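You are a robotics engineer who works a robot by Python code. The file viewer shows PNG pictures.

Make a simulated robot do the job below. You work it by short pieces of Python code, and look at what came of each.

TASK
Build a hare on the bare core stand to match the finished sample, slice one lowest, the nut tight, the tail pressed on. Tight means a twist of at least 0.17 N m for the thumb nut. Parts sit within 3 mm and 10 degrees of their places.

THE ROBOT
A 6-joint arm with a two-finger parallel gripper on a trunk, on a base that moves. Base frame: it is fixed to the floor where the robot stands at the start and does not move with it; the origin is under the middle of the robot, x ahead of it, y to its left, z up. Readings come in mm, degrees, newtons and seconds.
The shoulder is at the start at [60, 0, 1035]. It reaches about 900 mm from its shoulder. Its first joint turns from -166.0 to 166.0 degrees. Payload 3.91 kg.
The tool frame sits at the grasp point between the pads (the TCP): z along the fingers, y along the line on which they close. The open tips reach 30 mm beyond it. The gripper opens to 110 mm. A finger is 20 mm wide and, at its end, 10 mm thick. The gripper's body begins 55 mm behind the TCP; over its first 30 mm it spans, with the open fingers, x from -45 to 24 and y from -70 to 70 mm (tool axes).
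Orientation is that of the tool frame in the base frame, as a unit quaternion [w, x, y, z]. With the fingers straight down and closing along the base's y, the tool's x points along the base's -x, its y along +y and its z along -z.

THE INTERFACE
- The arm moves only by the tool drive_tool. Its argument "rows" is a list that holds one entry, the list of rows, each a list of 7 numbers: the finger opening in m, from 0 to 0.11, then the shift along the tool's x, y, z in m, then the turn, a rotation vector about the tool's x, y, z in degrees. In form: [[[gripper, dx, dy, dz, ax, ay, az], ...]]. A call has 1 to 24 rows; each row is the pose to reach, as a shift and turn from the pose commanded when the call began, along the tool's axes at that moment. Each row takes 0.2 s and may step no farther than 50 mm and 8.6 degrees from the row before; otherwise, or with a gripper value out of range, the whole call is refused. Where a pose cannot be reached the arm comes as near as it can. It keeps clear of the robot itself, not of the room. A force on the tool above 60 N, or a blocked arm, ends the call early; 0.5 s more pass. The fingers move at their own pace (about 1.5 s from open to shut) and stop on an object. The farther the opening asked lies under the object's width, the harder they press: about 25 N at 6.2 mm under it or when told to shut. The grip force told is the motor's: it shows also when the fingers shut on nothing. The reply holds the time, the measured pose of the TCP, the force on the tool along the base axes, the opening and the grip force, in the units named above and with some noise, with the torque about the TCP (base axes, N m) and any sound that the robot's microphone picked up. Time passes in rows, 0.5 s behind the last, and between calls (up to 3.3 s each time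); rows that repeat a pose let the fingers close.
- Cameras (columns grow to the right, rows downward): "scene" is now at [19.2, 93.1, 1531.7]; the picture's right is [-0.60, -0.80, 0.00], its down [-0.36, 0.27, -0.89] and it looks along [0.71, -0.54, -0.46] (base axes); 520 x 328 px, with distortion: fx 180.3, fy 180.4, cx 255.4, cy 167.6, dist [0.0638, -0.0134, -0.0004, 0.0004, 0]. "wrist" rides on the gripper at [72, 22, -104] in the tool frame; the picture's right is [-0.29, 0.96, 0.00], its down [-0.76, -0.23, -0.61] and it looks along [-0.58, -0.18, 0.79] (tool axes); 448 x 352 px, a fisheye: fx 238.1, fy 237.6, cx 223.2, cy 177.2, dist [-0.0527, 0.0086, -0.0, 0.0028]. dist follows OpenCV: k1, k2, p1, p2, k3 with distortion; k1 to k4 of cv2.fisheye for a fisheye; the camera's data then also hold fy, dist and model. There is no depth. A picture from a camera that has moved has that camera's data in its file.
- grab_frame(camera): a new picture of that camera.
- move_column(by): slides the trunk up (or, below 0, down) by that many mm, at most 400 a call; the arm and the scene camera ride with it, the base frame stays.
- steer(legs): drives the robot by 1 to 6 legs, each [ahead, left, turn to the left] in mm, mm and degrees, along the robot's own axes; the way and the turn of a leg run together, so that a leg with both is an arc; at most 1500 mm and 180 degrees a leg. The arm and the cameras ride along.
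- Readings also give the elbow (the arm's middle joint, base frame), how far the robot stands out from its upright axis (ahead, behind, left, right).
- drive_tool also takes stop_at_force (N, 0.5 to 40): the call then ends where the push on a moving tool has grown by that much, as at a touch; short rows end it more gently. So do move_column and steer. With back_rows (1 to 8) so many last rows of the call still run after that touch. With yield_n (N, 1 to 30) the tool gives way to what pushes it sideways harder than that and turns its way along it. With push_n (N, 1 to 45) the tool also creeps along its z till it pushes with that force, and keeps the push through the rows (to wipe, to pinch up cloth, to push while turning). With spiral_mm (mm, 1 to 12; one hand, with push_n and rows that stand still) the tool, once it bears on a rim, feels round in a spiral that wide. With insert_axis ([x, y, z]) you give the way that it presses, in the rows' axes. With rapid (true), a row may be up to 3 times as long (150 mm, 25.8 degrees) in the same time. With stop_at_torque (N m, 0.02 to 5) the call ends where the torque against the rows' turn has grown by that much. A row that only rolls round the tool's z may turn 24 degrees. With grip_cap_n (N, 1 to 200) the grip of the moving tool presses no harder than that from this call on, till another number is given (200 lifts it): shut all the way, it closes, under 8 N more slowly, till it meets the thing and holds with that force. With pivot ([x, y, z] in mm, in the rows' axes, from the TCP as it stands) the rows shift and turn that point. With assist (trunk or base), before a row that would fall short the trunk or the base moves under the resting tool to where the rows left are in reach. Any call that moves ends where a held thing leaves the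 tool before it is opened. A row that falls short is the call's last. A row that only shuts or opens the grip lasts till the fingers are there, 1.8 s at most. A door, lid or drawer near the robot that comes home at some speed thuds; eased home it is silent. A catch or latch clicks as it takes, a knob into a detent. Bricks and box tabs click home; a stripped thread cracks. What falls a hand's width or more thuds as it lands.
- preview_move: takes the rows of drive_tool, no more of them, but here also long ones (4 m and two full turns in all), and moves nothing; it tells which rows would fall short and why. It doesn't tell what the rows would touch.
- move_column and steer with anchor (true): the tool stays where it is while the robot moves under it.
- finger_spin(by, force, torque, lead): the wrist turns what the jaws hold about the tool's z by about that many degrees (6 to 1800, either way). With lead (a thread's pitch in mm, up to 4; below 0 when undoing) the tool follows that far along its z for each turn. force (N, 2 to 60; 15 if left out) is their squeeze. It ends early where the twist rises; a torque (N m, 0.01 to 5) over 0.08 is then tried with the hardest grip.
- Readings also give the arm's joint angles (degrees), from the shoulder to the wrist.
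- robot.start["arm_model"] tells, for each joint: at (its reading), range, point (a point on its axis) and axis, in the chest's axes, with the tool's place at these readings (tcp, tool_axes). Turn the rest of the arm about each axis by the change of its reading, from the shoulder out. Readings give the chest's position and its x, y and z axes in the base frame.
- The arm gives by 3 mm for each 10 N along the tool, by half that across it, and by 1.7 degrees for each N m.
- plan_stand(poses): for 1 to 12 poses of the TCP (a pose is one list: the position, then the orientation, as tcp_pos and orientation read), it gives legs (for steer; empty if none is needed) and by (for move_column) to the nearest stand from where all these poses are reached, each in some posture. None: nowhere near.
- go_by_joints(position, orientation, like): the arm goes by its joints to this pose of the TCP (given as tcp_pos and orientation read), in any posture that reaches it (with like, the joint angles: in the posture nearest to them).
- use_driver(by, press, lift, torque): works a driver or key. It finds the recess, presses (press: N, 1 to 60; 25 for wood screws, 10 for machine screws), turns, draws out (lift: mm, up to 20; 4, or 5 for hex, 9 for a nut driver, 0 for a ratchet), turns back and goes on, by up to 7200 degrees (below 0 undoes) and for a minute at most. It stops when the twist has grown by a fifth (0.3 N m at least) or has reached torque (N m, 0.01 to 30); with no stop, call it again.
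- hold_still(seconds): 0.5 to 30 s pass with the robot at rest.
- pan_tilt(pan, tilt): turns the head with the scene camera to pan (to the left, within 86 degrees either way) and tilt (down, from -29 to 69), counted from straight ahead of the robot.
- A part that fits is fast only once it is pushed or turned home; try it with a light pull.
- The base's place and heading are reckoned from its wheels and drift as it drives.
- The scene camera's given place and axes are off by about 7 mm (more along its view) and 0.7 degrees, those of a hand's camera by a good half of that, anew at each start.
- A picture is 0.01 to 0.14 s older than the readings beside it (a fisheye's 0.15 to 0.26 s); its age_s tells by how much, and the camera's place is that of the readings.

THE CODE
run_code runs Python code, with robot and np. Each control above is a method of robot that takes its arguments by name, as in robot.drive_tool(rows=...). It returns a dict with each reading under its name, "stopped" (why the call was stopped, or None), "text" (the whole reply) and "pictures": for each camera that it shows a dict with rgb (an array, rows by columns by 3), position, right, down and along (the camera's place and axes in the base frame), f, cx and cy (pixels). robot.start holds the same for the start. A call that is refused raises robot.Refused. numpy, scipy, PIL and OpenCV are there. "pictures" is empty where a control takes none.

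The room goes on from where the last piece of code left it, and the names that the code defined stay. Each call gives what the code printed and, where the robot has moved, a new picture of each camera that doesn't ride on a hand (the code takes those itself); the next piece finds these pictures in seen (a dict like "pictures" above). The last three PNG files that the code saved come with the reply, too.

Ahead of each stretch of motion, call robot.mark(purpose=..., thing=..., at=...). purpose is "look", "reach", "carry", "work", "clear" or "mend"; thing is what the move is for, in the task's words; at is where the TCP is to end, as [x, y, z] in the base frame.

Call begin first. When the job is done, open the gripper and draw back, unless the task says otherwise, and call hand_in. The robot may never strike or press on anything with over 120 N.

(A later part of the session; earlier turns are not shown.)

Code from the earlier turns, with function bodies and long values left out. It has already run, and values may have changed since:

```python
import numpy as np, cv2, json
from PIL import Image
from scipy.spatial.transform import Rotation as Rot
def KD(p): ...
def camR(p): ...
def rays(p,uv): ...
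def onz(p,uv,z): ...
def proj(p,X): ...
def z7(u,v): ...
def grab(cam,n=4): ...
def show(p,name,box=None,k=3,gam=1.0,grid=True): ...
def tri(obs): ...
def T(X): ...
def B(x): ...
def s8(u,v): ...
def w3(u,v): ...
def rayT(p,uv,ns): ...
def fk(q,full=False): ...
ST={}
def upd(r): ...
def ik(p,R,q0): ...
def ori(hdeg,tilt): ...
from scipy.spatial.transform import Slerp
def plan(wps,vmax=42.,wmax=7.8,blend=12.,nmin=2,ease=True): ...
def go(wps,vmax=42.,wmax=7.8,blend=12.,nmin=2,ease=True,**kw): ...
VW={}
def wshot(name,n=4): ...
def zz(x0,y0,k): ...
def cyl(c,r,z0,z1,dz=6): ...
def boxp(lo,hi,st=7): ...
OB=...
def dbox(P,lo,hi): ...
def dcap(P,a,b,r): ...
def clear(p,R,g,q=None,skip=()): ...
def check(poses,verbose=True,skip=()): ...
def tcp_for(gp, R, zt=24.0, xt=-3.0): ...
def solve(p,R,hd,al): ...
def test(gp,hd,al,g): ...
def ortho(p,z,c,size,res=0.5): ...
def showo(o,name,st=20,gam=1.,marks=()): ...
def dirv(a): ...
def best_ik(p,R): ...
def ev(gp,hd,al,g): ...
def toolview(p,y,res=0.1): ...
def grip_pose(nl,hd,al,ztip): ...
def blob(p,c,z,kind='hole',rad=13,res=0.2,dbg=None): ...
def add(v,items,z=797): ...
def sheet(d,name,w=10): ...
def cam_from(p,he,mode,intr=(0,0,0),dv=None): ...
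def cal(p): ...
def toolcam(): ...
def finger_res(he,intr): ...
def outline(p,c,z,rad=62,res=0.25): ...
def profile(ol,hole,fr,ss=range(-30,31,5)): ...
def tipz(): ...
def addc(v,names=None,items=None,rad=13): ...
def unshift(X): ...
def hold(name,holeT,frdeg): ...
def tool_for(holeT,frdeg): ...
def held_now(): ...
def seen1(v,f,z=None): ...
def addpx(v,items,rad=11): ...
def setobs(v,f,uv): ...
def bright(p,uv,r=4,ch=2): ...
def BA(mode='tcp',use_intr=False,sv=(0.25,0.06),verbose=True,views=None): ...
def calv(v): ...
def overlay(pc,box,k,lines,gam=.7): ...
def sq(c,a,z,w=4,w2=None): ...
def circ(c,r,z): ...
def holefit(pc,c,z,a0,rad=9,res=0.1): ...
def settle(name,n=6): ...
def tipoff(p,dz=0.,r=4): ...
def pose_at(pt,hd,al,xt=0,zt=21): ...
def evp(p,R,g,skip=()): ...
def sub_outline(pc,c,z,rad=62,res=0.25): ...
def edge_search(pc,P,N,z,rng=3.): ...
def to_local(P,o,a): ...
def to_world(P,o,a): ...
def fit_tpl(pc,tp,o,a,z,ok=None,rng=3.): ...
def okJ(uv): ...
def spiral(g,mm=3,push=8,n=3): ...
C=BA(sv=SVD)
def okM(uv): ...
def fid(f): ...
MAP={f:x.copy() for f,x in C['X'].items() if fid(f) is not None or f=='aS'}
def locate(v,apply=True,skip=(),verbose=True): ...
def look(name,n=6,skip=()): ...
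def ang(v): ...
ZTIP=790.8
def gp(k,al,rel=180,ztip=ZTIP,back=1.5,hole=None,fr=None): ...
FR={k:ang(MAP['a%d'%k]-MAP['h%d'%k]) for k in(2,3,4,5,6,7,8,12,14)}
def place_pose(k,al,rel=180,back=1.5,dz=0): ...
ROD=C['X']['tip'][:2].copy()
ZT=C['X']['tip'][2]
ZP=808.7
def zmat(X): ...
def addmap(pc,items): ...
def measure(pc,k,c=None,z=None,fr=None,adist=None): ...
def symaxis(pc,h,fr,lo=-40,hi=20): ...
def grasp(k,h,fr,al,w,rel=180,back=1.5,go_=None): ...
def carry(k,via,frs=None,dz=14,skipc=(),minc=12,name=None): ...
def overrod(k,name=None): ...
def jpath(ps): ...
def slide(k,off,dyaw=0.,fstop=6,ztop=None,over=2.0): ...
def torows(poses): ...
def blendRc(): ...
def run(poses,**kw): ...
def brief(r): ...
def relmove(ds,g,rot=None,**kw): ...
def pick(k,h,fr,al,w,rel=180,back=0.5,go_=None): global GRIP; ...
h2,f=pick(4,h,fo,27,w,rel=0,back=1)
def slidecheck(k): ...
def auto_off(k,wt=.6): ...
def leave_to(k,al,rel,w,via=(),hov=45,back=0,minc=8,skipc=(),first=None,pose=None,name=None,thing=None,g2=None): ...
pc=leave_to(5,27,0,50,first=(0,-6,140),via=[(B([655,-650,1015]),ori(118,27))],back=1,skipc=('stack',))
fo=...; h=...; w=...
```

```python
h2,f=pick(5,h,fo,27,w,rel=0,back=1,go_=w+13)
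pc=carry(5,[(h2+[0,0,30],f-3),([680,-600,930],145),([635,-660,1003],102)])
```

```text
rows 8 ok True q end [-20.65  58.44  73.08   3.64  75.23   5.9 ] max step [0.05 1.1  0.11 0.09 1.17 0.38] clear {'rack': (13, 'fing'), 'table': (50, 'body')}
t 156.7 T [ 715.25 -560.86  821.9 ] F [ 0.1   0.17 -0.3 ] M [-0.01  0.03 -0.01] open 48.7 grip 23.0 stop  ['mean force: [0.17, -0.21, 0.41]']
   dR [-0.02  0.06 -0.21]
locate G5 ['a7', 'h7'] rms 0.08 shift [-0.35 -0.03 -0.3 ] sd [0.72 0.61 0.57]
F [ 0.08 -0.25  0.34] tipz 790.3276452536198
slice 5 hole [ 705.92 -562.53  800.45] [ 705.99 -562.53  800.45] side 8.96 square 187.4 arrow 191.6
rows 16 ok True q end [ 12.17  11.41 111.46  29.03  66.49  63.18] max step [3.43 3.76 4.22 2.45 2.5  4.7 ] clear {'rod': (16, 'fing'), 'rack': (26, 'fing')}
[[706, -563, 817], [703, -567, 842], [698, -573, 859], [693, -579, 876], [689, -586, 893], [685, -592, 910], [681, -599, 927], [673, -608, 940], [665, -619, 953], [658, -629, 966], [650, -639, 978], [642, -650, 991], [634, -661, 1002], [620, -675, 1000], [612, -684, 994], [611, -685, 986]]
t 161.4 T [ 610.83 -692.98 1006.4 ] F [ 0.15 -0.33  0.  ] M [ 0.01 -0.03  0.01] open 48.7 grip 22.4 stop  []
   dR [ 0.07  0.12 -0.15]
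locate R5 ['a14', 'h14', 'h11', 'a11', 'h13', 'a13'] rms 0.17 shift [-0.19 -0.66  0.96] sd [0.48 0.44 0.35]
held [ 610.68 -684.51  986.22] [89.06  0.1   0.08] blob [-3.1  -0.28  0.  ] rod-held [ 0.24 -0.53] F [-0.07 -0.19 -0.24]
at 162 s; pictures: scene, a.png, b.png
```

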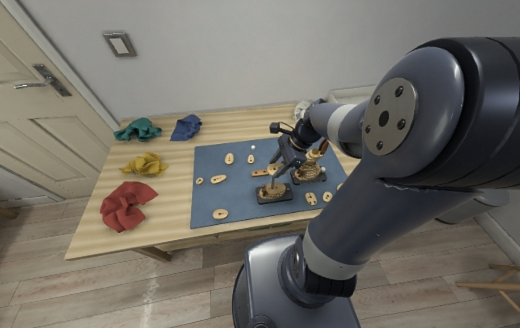

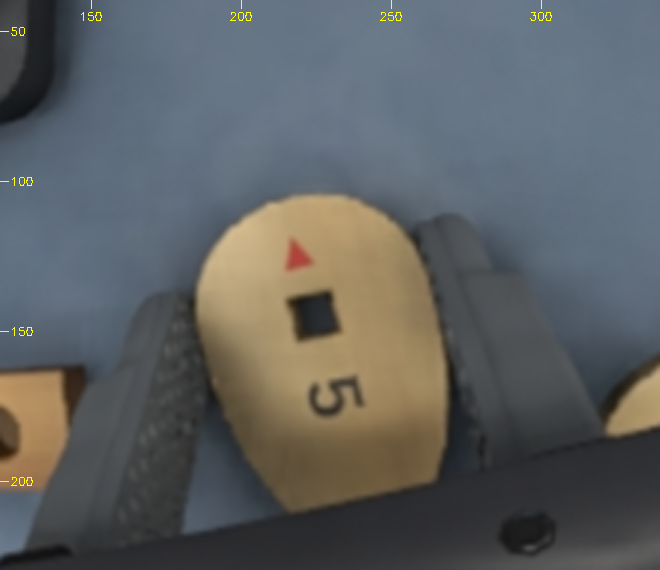

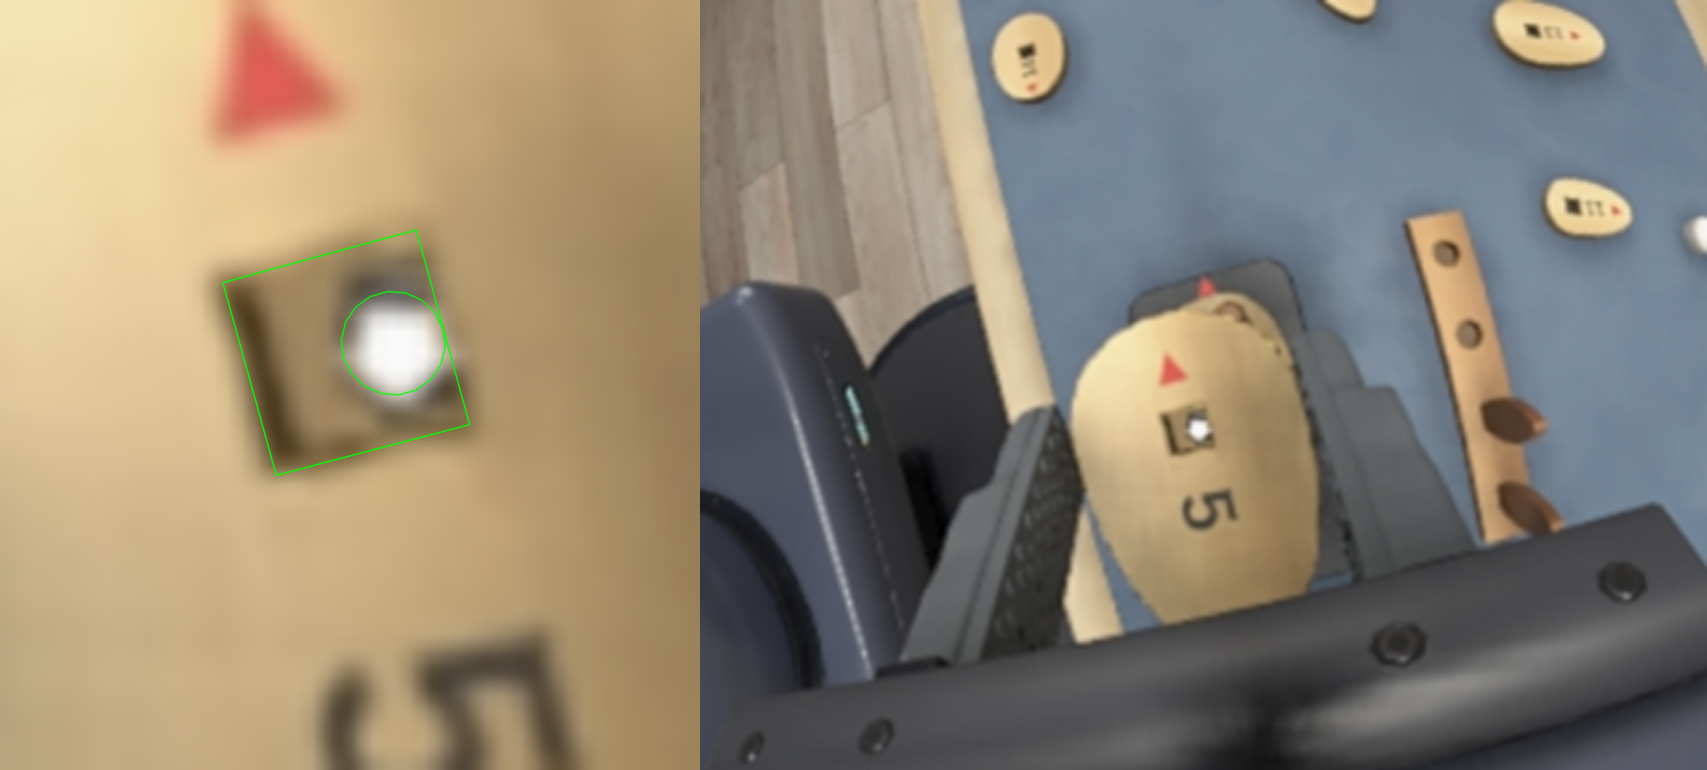

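```python
def seated(k,tol=1.3):
    h,e=held_now(); return abs(h[2]-(ZP+10*k-.3))<tol
def setstack(k): OB['stack']=boxp((586,-743,809),(636,-660,min(ZP+10*k,868)-2))
del OB['stack']
if slidecheck(5):
    r=slide(5,auto_off(5),fstop=6.5,over=2.5)
    if seated(5):
        Image.open('a.png').save('c.png'); setstack(5)
        pc=leave_to(6,27,0,46,first=(0,-6,135),via=[(B([565,-790,1015]),ori(100,27)),(B([560,-960,935]),ori(117,27))],back=1,skipc=('stack',))
        if pc is not None: h,fa=measure(pc,6); fo,w=symaxis(pc,h,fa,-35,18)
```

```text
rows 10 ok True q end [ 11.83  30.57 118.13  39.22  44.86  46.15] max step [0.06 2.49 1.14 1.67 2.45 2.39] clear {'rod': (8, 'body'), 'sample': (23, 'body'), 'rack': (46, 'body'), 'legA': (20, 'fing')}
tip [ 0.36 -0.94] [227.93 144.55] map [ 0.24 -0.53]
t 169.2 T [ 610.37 -694.69  881.1 ] F [-0.31  0.07  1.9 ] M [ 0.03 -0.02 -0.01] open 48.7 grip 21.8 stop stopped in row 20: the force on the tool changed by as much as was ask []
   dR [ 0.03 -0.07 -0.07]
locate S5 ['h11', 'a11'] rms 0.24 shift [ 0.07 -0.2  -0.2 ] sd [0.48 0.51 0.65]
top [ 610.75 -685.79  859.75] wanted 858.7 [89.11 -0.05  0.03] F [-0.21  0.16  1.8 ] rows [  2.    4.    6.    9.5  18.7  20.7  22.7  25.2  39.3  53.3  67.4  81.4  95.4 109.5 123.5 125.2 126.5 127.5 128.5 129.5]
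at 170 s; pictures: scene, a.png
```

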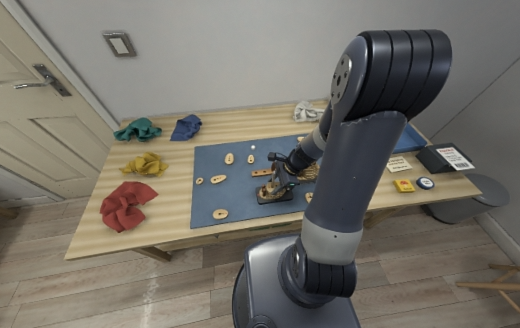

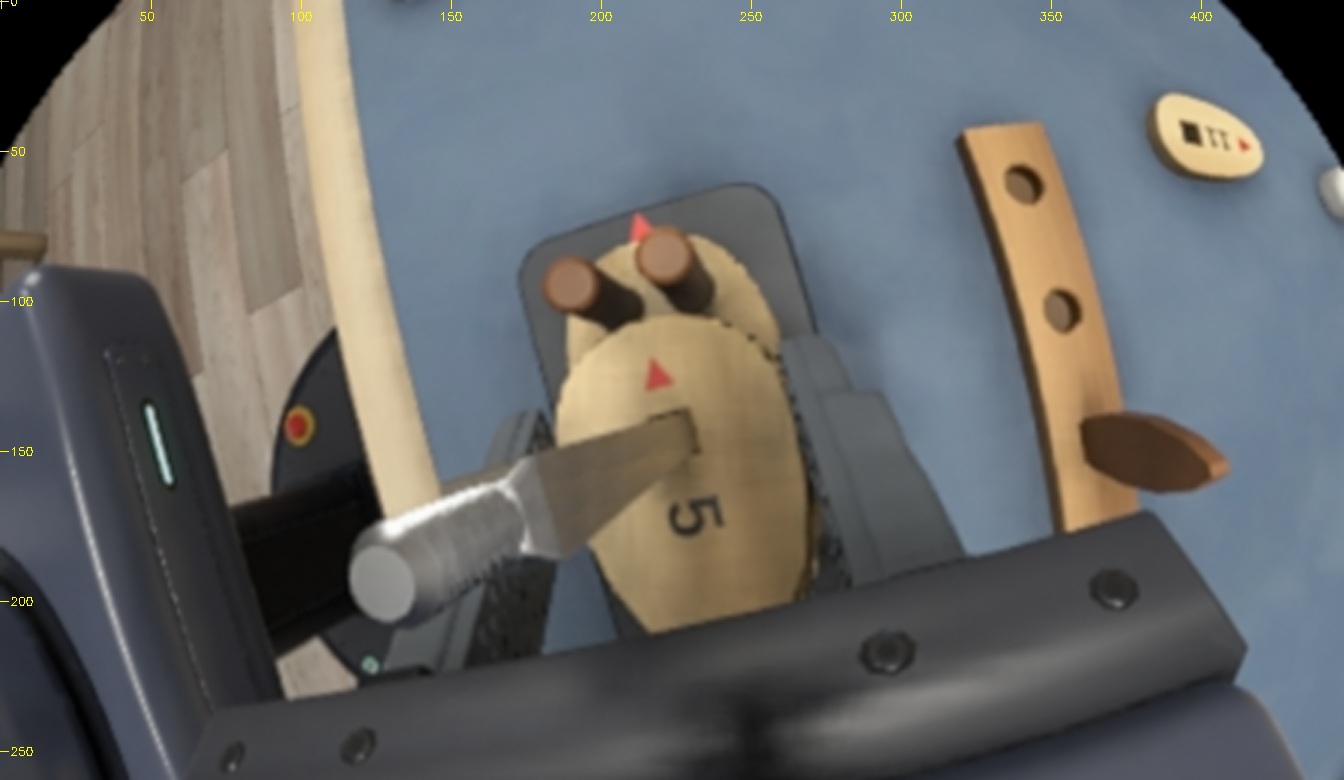

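```python
setstack(5)
pc=leave_to(6,27,0,46,first=(0,-6,135),via=[(B([565,-790,1015]),ori(100,27)),(B([560,-960,935]),ori(117,27))],back=1,skipc=('stack',))
if pc is not None: h,fa=measure(pc,6); fo,w=symaxis(pc,h,fa,-35,18)
```

```text
rows 32 ok True q end [46.46 49.51 82.15  4.55 75.06  7.43] max step [3.21 3.16 2.73 2.   3.34 4.28] clear {'rod': (10, 'body'), 'sample': (2, 'body'), 'rack': (48, 'body'), 'legA': (24, 'fing'), 'stack': (4, 'fing')}
17 [[610, -695, 882], [610, -695, 883], [610, -696, 898], [610, -697, 936], [610, -699, 974], [610, -702, 1010], [595, -731, 1016], [578, -765, 1015], [565, -799, 1010], [564, -833, 995], [563, -868, 978], [562, -902, 962], [561, -937, 946], [565, -967, 926], [579, -990, 900], [585, -1000, 878], [585, -1000, 867]]
NOT RUN
[ 12  30 118  39  45  46] 0.0 | [ 12  30 118  39  45  46] 0.0 | [ 12  27 118  37  48  49] 0.0 | [ 12  21 116  33  54  54] 0.0 | [ 13  16 114  31  61  59] 0.0 | [ 13  11 111  29  67  62] 0.0 | [ 19  11 111  26  72  55] 0.0 | [ 25  11 110  23  76  47] 0.0 | [ 31  14 109  20  78  39] 0.0 | [ 35  18 106  17  78  32] 0.0 | [ 39  23 103  14  78  26] 0.0 | [42 28 99 11 78 20] 0.0 | [45 33 94  9 78 15] 0.0 | [46 38 90  6 78 11] 0.0 | [46 45 84  5 78  9] 0.0 | [46 48 82  5 76  8] 0.0 | [46 50 82  5 75  7] 0.0 |
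at 170 s; pictures: none, as the robot has not moved
```

```python
pc=leave_to(6,27,0,46,first=(0,-6,135),via=[(B([545,-775,1015]),ori(90,27)),(B([540,-970,950]),ori(100,27))],back=1,skipc=('stack',))
if pc is not None: h,fa=measure(pc,6); fo,w=symaxis(pc,h,fa,-35,18)
```

```text
rows 34 ok True q end [46.46 49.51 82.15  4.55 75.06  7.43] max step [3.83 3.3  2.67 2.07 3.51 3.58] clear {'rod': (10, 'body'), 'sample': (22, 'body'), 'rack': (48, 'body'), 'legA': (24, 'fing'), 'stack': (4, 'fing')}
18 [[610, -695, 882], [610, -695, 883], [610, -696, 899], [610, -697, 939], [610, -699, 978], [607, -704, 1013], [583, -732, 1016], [556, -762, 1015], [544, -797, 1008], [543, -834, 995], [543, -872, 983], [542, -910, 970], [541, -948, 957], [547, -974, 941], [562, -985, 920], [578, -995, 899], [585, -1000, 879], [585, -1000, 867]]
t 174.5 T [  584.6  -1000.48   866.8 ] F [ 0.37 -0.93 -0.4 ] M [ 0.   -0.01  0.03] open 62.0 grip 0.0 stop  []
   dR [0.22 0.2  0.16]
locate N6 ['a6', 'a8', 'h6', 'h8', 'h9'] rms 0.32 shift [ 1.16 -0.5  -0.02] sd [0.27 0.26 0.23]
slice 6 hole [ 580.1  -991.76  799.76] [ 580.05 -991.77  799.76] side 8.95 square 123.0 arrow 121.8
  outline: turn -0.53 side 0.03 width 45.6 at 1 len -42.7 26.0
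at 175 s; pictures: scene, a.png
```

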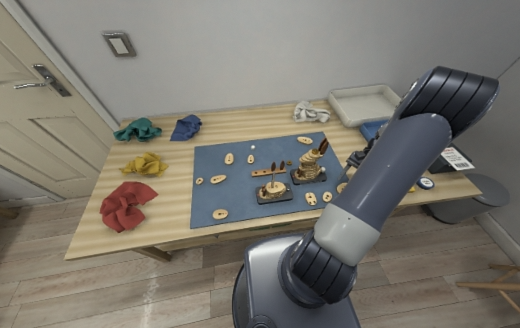

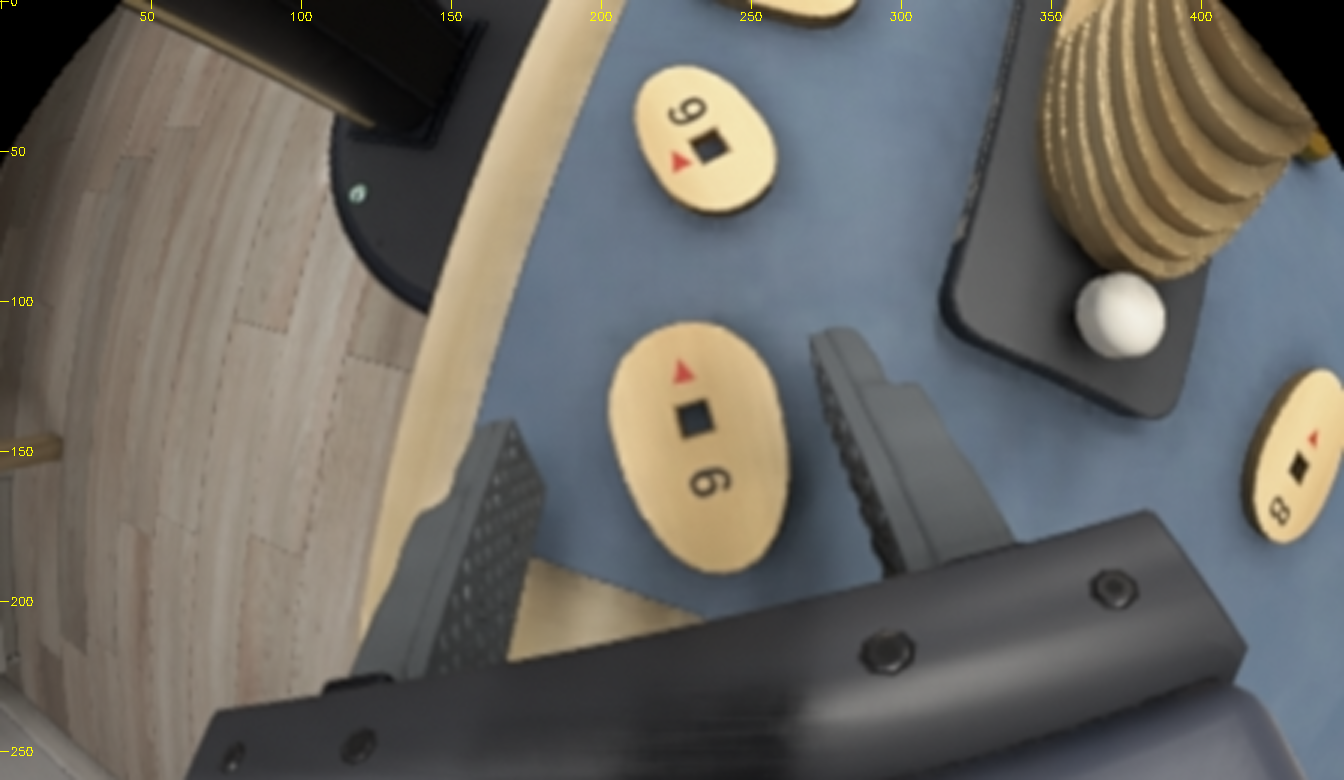

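```python
addmap(pc,dict(a9=w3(680,161)))
h2,f=pick(6,h,fo,27,w,rel=0,back=1,go_=w+13)
del OB['stack']
pc=carry(6,[(h2+[-3,2,30],f-4),([545,-950,915],100),([555,-770,1003],90)])
```

```text
a9 [ 554.87 -923.67  799.9 ] 15.402924
rows 8 ok True q end [46.58 54.81 81.86  5.02 69.99  7.58] max step [0.05 1.17 0.25 0.15 1.37 0.22] clear {'sample': (39, 'body'), 'table': (49, 'body')}
t 177.4 T [ 587.01 -999.61  821.3 ] F [-0.34  0.21 -0.2 ] M [0.05 0.02 0.02] open 44.6 grip 22.8 stop  ['mean force: [0.1, 0.08, 0.34]']
   dR [-0.07 -0.11  0.08]
locate G6 ['h9', 'a9'] rms 0.10 shift [-1.23 -0.56  0.11] sd [0.39 0.29 0.73]
F [-0.53  0.25 -0.23] tipz 790.1201508324239
slice 6 hole [ 580.39 -991.81  799.76] [ 580.31 -991.72  799.76] side 8.80 square 124.1 arrow 122.1
rows 13 ok True q end [ 11.89  11.54 111.26  28.79  66.37  63.47] max step [7.27 6.44 4.61 2.35 3.17 6.84] clear {'rod': (15, 'fing'), 'sample': (26, 'body')}
[[579, -990, 817], [569, -979, 852], [556, -964, 885], [546, -946, 916], [547, -912, 934], [549, -877, 951], [551, -842, 968], [553, -807, 985], [556, -773, 1000], [575, -740, 1001], [596, -707, 999], [609, -688, 994], [611, -685, 986]]
t 181.6 T [ 610.46 -694.16 1007.7 ] F [ 0.2  -0.24  0.2 ] M [0.   0.04 0.02] open 44.6 grip 22.6 stop  []
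   dR [ 0.04 -0.1   0.28]
locate R6 ['a14', 'h14', 'h11', 'a11', 'h13', 'a13'] rms 0.15 shift [-0.46 -0.29 -1.09] sd [0.48 0.43 0.36]
held [ 609.99 -684.48  985.06] [89.45 -0.06  0.02] blob [-3.6  -3.12  0.  ] rod-held [ 0.93 -0.56] F [ 0.45 -0.24 -0.17]
at 182 s; pictures: scene, a.png, b.png
```

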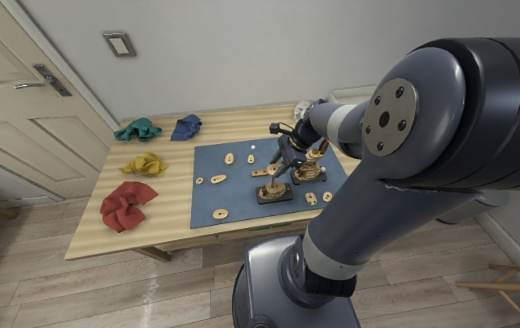

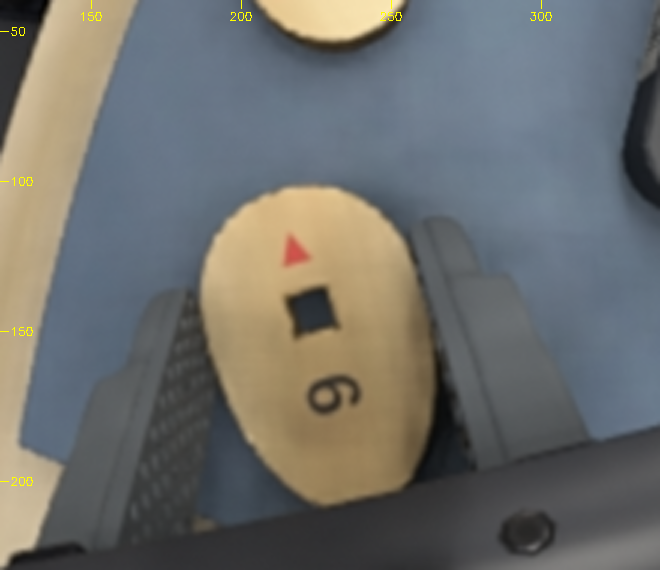

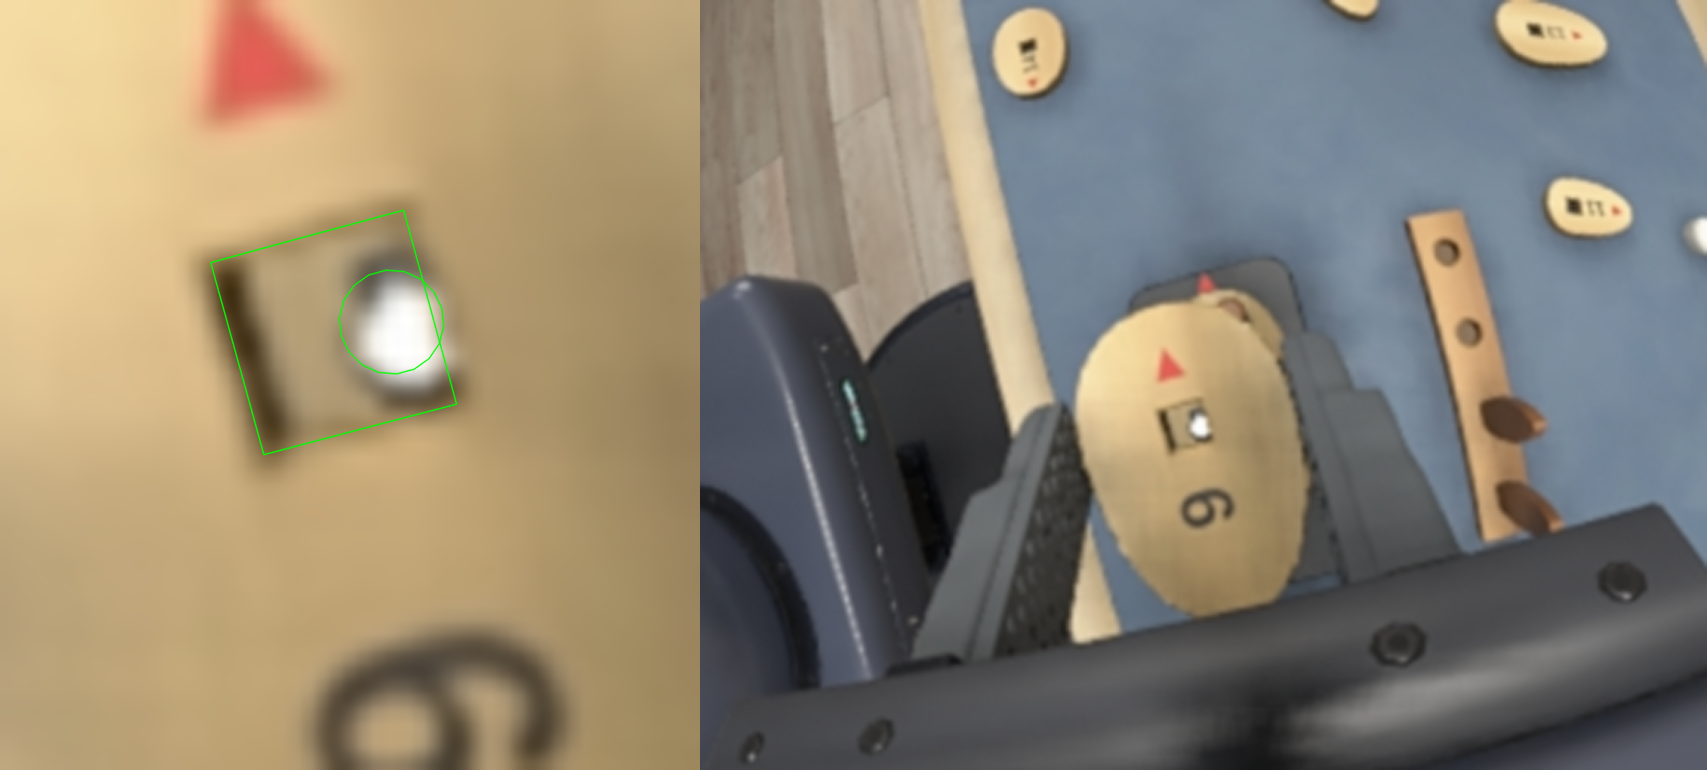

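```python
if slidecheck(6):
    r=slide(6,auto_off(6),fstop=6.5,over=2.5); print(seated(6))
rel9=to_local(MAP['a9'],MAP['h9'],142); print(rel9)
pcN=cal(VW['N6']); FR[9]=142; print(holefit(pcN,MAP['h9'][:2],MAP['h9'][2],142)); FR[9],_=symaxis(pcN,MAP['h9'],142,-14,22); print(FR[9])
print(holefit(calv('D'),MAP['h10'][:2],MAP['h10'][2],146),holefit(cal(VW['N3']),MAP['h10'][:2],MAP['h10'][2],146)); FR[10]=146
print(symaxis(cal(VW['N3']),MAP['h10'],146,-10,16))
for k,v in((7,'K'),(8,'K')):
    ol,o=outline(calv(v),MAP['h%d'%k][:2],C['z']); profile(ol,MAP['h%d'%k],FR[k],range(-20,31,5))
for k,w in((7,62),(8,58),(9,50),(10,46)):
  for rel in(0,180):
    for al in(20,27): print(k,rel,al,evp(*gp(k,al,rel,back=-2),w),evp(*gp(k,al,rel,ztip=ZTIP+45,back=-2),w),evp(*place_pose(k,al,rel,back=-2),w))
```

```text
rows 10 ok True q end [ 11.87  28.35 117.75  37.34  46.8   48.05] max step [0.08 2.21 1.05 1.38 2.24 2.06] clear {'rod': (9, 'body'), 'sample': (23, 'body'), 'rack': (54, 'body'), 'legA': (19, 'fing')}
tip [ 1.27 -1.41] [228.29 143.59] map [ 0.93 -0.56]
t 188.7 T [ 611.01 -695.55  888.7 ] F [-1.36 -0.11  3.6 ] M [ 0.04  0.08 -0.02] open 44.6 grip 21.9 stop  []
   dR [-0.01  0.04  0.11]
locate S6 ['h11', 'a11'] rms 0.24 shift [ 0.08  0.68 -0.02] sd [0.49 0.54 0.66]
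top [ 611.03 -684.87  867.02] wanted 868.7 [89.34 -0.12 -0.02] F [-1.48  0.43  3.59] rows [  0.8   2.8   4.8   8.3  17.6  19.6  21.6  24.1  38.8  53.5  68.2  82.9  97.6 112.4 114.1 115.4 116.4 117.4 118.4]
False
[0.68 9.58]
(array([ 561.35, -916.63,  799.88]), np.float64(136.6170190790999), np.float64(8.590943037339134))
  outline: turn -6.87 side -0.05 width 33.9 at 0 len -20.0 28.6
135.12802117930298
(array([ 733.74, -383.87,  800.76]), np.float64(138.86402815640477), np.float64(8.495590609041482)) (array([ 733.96, -384.09,  800.76]), np.float64(141.98397203666744), np.float64(8.550139670753492))
  outline: turn -4.80 side -0.14 width 28.0 at 0 len -14.2 19.9
(np.float64(141.19906584939565), np.float64(27.979426396075446))
len -34.8 44.2 width -22.0 25.9
[(-20, 39.8, 1.3), (-15, 44.0, 1.4), (-10, 45.8, 1.9), (-5, 47.6, 2.0), (0, 47.6, 2.0), (5, 47.5, 1.8), (10, 47.3, 1.9), (15, 46.3, 1.7), (20, 44.6, 1.9), (25, 42.5, 2.0), (30, 39.4, 2.0)]
len -26.8 40.8 width -20.0 21.8
[(-20, 28.5, -0.8), (-15, 34.5, -0.4), (-10, 38.1, -0.0), (-5, 40.1, 0.2), (0, 41.0, 0.7), (5, 41.0, 1.0), (10, 40.8, 1.4), (15, 39.2, 1.7), (20, 37.3, 2.3), (25, 34.2, 2.4), (30, 29.3, 2.8)]
7 0 20 (array([26., 68., 49., 22., 64., 82.]), {'sample': (26, 'arm')}) (array([26., 64., 49., 22., 68., 84.]), {}) (array([  7.,  24., 118.,  29.,  44.,  60.]), {'rod': (-1, 'body'), 'legA': (26, 'fing')})
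7 0 27 (array([28., 69., 49., 30., 65., 76.]), {'sample': (24, 'arm')}) (array([28., 65., 49., 29., 69., 78.]), {}) (array([ 11.,  27., 117.,  36.,  48.,  50.]), {'rod': (7, 'body'), 'sample': (29, 'body'), 'legA': (26, 'fing')})
7 180 20 (array([ 12.,  73.,  40., -20.,  74., -67.]), {'trays': (9, 'body')}) (array([ 12.,  69.,  40., -20.,  78., -68.]), {}) (array([-21.,  26., 115., -25.,  49., -51.]), {'rod': (2, 'body'), 'legA': (28, 'fing')})
7 180 27 (array([ 10.,  75.,  37., -26.,  79., -64.]), {'trays': (3, 'body')}) (array([ 10.,  71.,  37., -26.,  82., -66.]), {}) (array([-25.,  29., 113., -31.,  54., -44.]), {'rod': (11, 'body'), 'legA': (29, 'fing')})
8 0 20 (array([31., 58., 72., 23., 58., 62.]), {'sample': (7, 'body')}) (array([31., 53., 72., 22., 62., 64.]), {'sample': (15, 'body')}) (array([  7.,  23., 117.,  28.,  46.,  61.]), {'rod': (-2, 'body'), 'legA': (30, 'fing')})
8 0 27 (array([34., 60., 70., 30., 62., 56.]), {'sample': (8, 'body')}) (array([34., 55., 70., 28., 66., 59.]), {'sample': (18, 'fing')}) (array([ 11.,  25., 117.,  35.,  50.,  52.]), {'rod': (7, 'body'), 'sample': (33, 'body'), 'legA': (31, 'fing')})
8 180 20 (array([ 15.,  56.,  76., -26.,  52., -71.]), {'sample': (9, 'body')}) (array([ 15.,  51.,  76., -24.,  57., -73.]), {'sample': (13, 'body')}) (array([-21.,  25., 114., -24.,  51., -52.]), {'rod': (2, 'body'), 'legA': (30, 'fing')})
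8 180 27 (array([ 12.,  58.,  75., -33.,  55., -63.]), {'sample': (9, 'body')}) (array([ 12.,  53.,  75., -32.,  59., -66.]), {'sample': (15, 'body')}) (array([-25.,  27., 113., -30.,  56., -45.]), {'rod': (11, 'body'), 'legA': (32, 'fing')})
9 0 20 (array([ 38.,  45., 101.,   2.,  54.,   4.]), {'sample': (-7, 'body')}) (array([ 38.,  39., 101.,   2.,  60.,   4.]), {'sample': (-1, 'body')}) (array([  7.,  21., 117.,  27.,  48.,  63.]), {'rod': (7, 'body')})
9 0 27 (array([38., 49., 96.,  3., 62.,  3.]), {'sample': (-13, 'body')}) (array([38., 43., 96.,  2., 68.,  3.]), {'sample': (-1, 'body')}) (array([ 11.,  23., 117.,  35.,  52.,  53.]), {'rod': (10, 'body')})
9 180 20 (array([  35.,   36.,  130., -150.,    6.,  -22.]), {'sample': (32, 'body')}) (array([  35.,   25.,  129.,  -27.,    6., -145.]), {}) (array([-21.,  23., 114., -24.,  53., -53.]), {'rod': (8, 'body'), 'legA': (34, 'fing')})
9 180 27 noIK (array([  34.,   26.,  134., -146.,    8.,  -25.]), {}) (array([-25.,  26., 113., -29.,  57., -46.]), {'rod': (13, 'body')})
10 0 20 (array([-32.,  62.,  62.,  20.,  66.,  55.]), {}) (array([-32.,  58.,  62.,  19.,  70.,  56.]), {}) (array([  7.,  20., 117.,  26.,  50.,  64.]), {'rod': (16, 'body')})
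10 0 27 (array([-30.,  65.,  59.,  25.,  71.,  51.]), {}) (array([-30.,  60.,  59.,  25.,  75.,  53.]), {}) (array([ 11.,  22., 116.,  34.,  53.,  55.]), {'rod': (19, 'body')})
10 180 20 (array([-48.,  57.,  75., -27.,  48., -82.]), {}) (array([-48.,  52.,  75., -25.,  53., -85.]), {}) (array([-21.,  22., 113., -23.,  54., -54.]), {'rod': (18, 'body')})
10 180 27 (array([-51.,  57.,  75., -36.,  50., -73.]), {}) (array([-51.,  52.,  76., -34.,  54., -76.]), {}) (array([-25.,  24., 112., -29.,  59., -47.]), {'rod': (19, 'fing')})
at 189 s; pictures: scene, a.png
```

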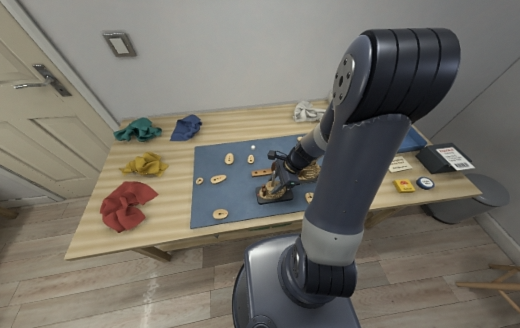

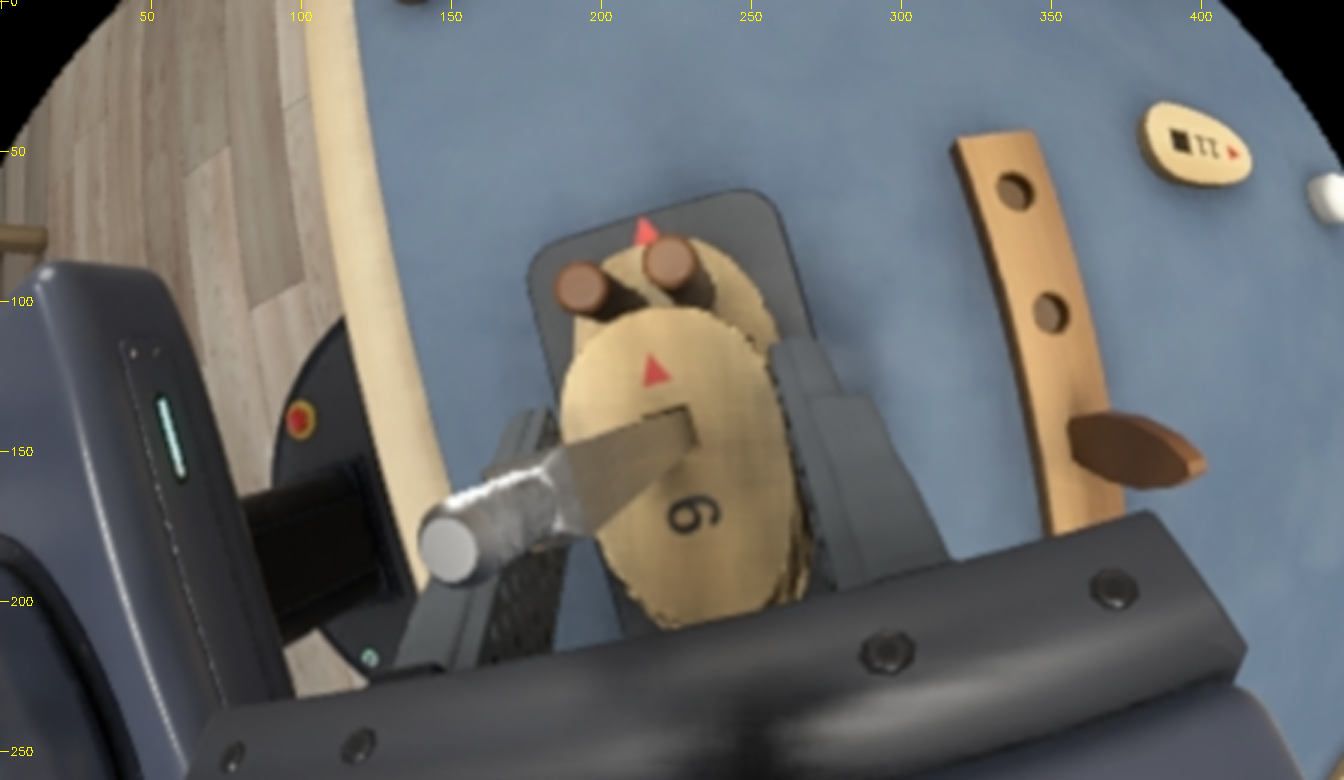

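```python
setstack(6)
pc=leave_to(7,27,0,47,first=(0,-6,125),via=[(B([790,-725,1005]),ori(83,27)),(B([875,-880,940]),ori(66,27))],back=0,skipc=('stack',))
if pc is not None: h,fa=measure(pc,7); fo,w=symaxis(pc,h,fa,-26,34)
```

```text
rows 36 ok True q end [28.46 65.07 49.14 29.2  68.66 78.29] max step [1.54 3.1  3.79 1.85 3.41 2.74] clear {'rod': (9, 'body'), 'sample': (23, 'body'), 'rack': (53, 'body'), 'trays': (59, 'fing'), 'legA': (22, 'fing'), 'stack': (2, 'fing')}
19 [[611, -695, 890], [611, -695, 891], [611, -696, 906], [611, -698, 945], [611, -699, 983], [620, -702, 1012], [657, -707, 1011], [696, -712, 1010], [734, -717, 1008], [772, -723, 1006], [799, -742, 998], [817, -774, 985], [834, -805, 971], [851, -837, 958], [869, -869, 945], [878, -899, 924], [882, -929, 900], [884, -941, 878], [884, -942, 867]]
t 194.3 T [ 885.   -941.09  865.4 ] F [ 0.4  -1.07 -0.3 ] M [ 0.01 -0.01 -0.01] open 62.0 grip 0.1 stop  []
   dR [-0.03 -0.03  0.04]
locate N7 ['a7', 'aS', 'h7', 'h11', 'a11'] rms 0.47 shift [-0.37 -0.7   1.24] sd [0.24 0.28 0.51]
slice 7 hole [ 888.09 -933.7   799.66] [ 888.18 -933.75  799.66] side 8.89 square 58.9 arrow 59.0
  outline: turn -0.16 side -0.04 width 44.0 at 2 len -34.9 44.1
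at 195 s; pictures: scene, a.png
```

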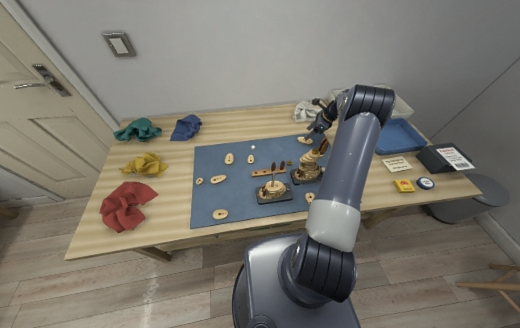

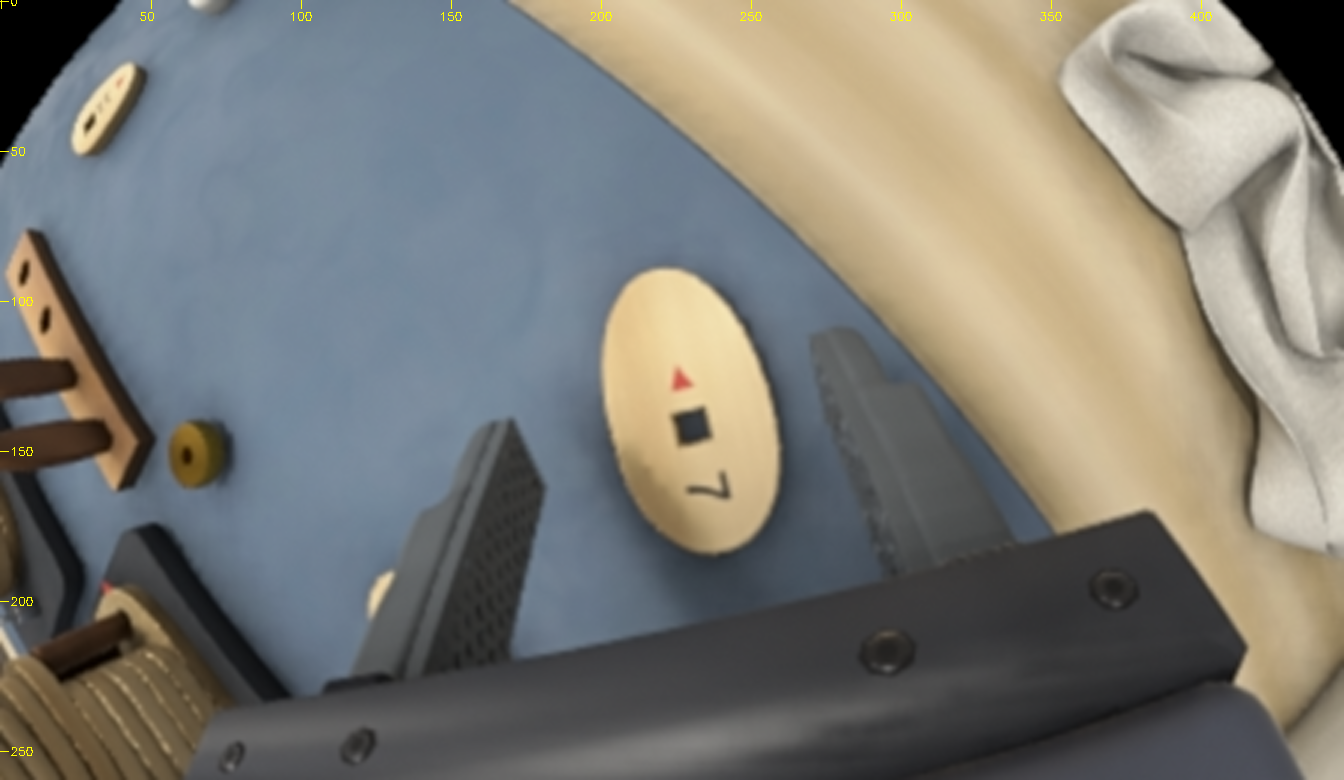

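```python
h2,f=pick(7,h+[0,0,.3],fo,27,w,rel=0,back=0,go_=w+14)
del OB['stack']
pc=carry(7,[(h2+[0,4,32],f+2),([865,-850,925],68),([780,-715,995],84)])
```

```text
rows 8 ok True q end [28.52 69.1  49.77 30.33 64.07 76.67] max step [0.1  0.89 0.34 0.26 1.12 0.35] clear {'sample': (24, 'arm'), 'table': (49, 'body'), 'trays': (54, 'body')}
t 197.0 T [ 883.12 -941.46  821.2 ] F [ 0.17 -0.1   0.3 ] M [0.02 0.03 0.  ] open 42.8 grip 22.3 stop  ['mean force: [-0.2, 0.4, -0.1]']
   dR [ 0.06 -0.19  0.17]
locate G7 ['aS'] rms 0.12 shift [-1.15 -1.33  0.53] sd [0.77 0.56 0.58]
F [-0.02  0.03  0.09] tipz 790.4399308188392
slice 7 hole [ 886.63 -934.61  799.96] [ 886.78 -934.58  799.96] side 9.06 square 59.3 arrow 59.5
rows 15 ok True q end [ 12.05  11.44 111.5   29.12  66.28  63.25] max step [2.81 5.13 7.18 0.49 1.95 2.27] clear {'rod': (14, 'fing'), 'sample': (34, 'arm')}
[[887, -932, 817], [883, -916, 849], [876, -891, 878], [869, -866, 906], [859, -840, 930], [840, -810, 946], [821, -780, 961], [802, -751, 977], [783, -722, 991], [750, -710, 995], [712, -703, 996], [674, -696, 997], [637, -690, 997], [615, -686, 993], [611, -685, 986]]
t 201.5 T [ 609.95 -692.32 1007.9 ] F [ 0.32 -0.43  0.2 ] M [0.   0.   0.01] open 42.8 grip 22.3 stop  []
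   dR [ 0.18 -0.06 -0.29]
locate R7 ['a14', 'h14', 'h11', 'a11', 'h13', 'a13'] rms 0.15 shift [ 1.49 -0.85  0.69] sd [0.63 0.43 0.35]
held [ 611.57 -683.63  986.75] [88.83 -0.12  0.18] blob [-0.96  0.51  0.  ] rod-held [-0.65 -1.41] F [ 0.17 -0.11 -0.31]
at 202 s; pictures: scene, a.png, b.png
```

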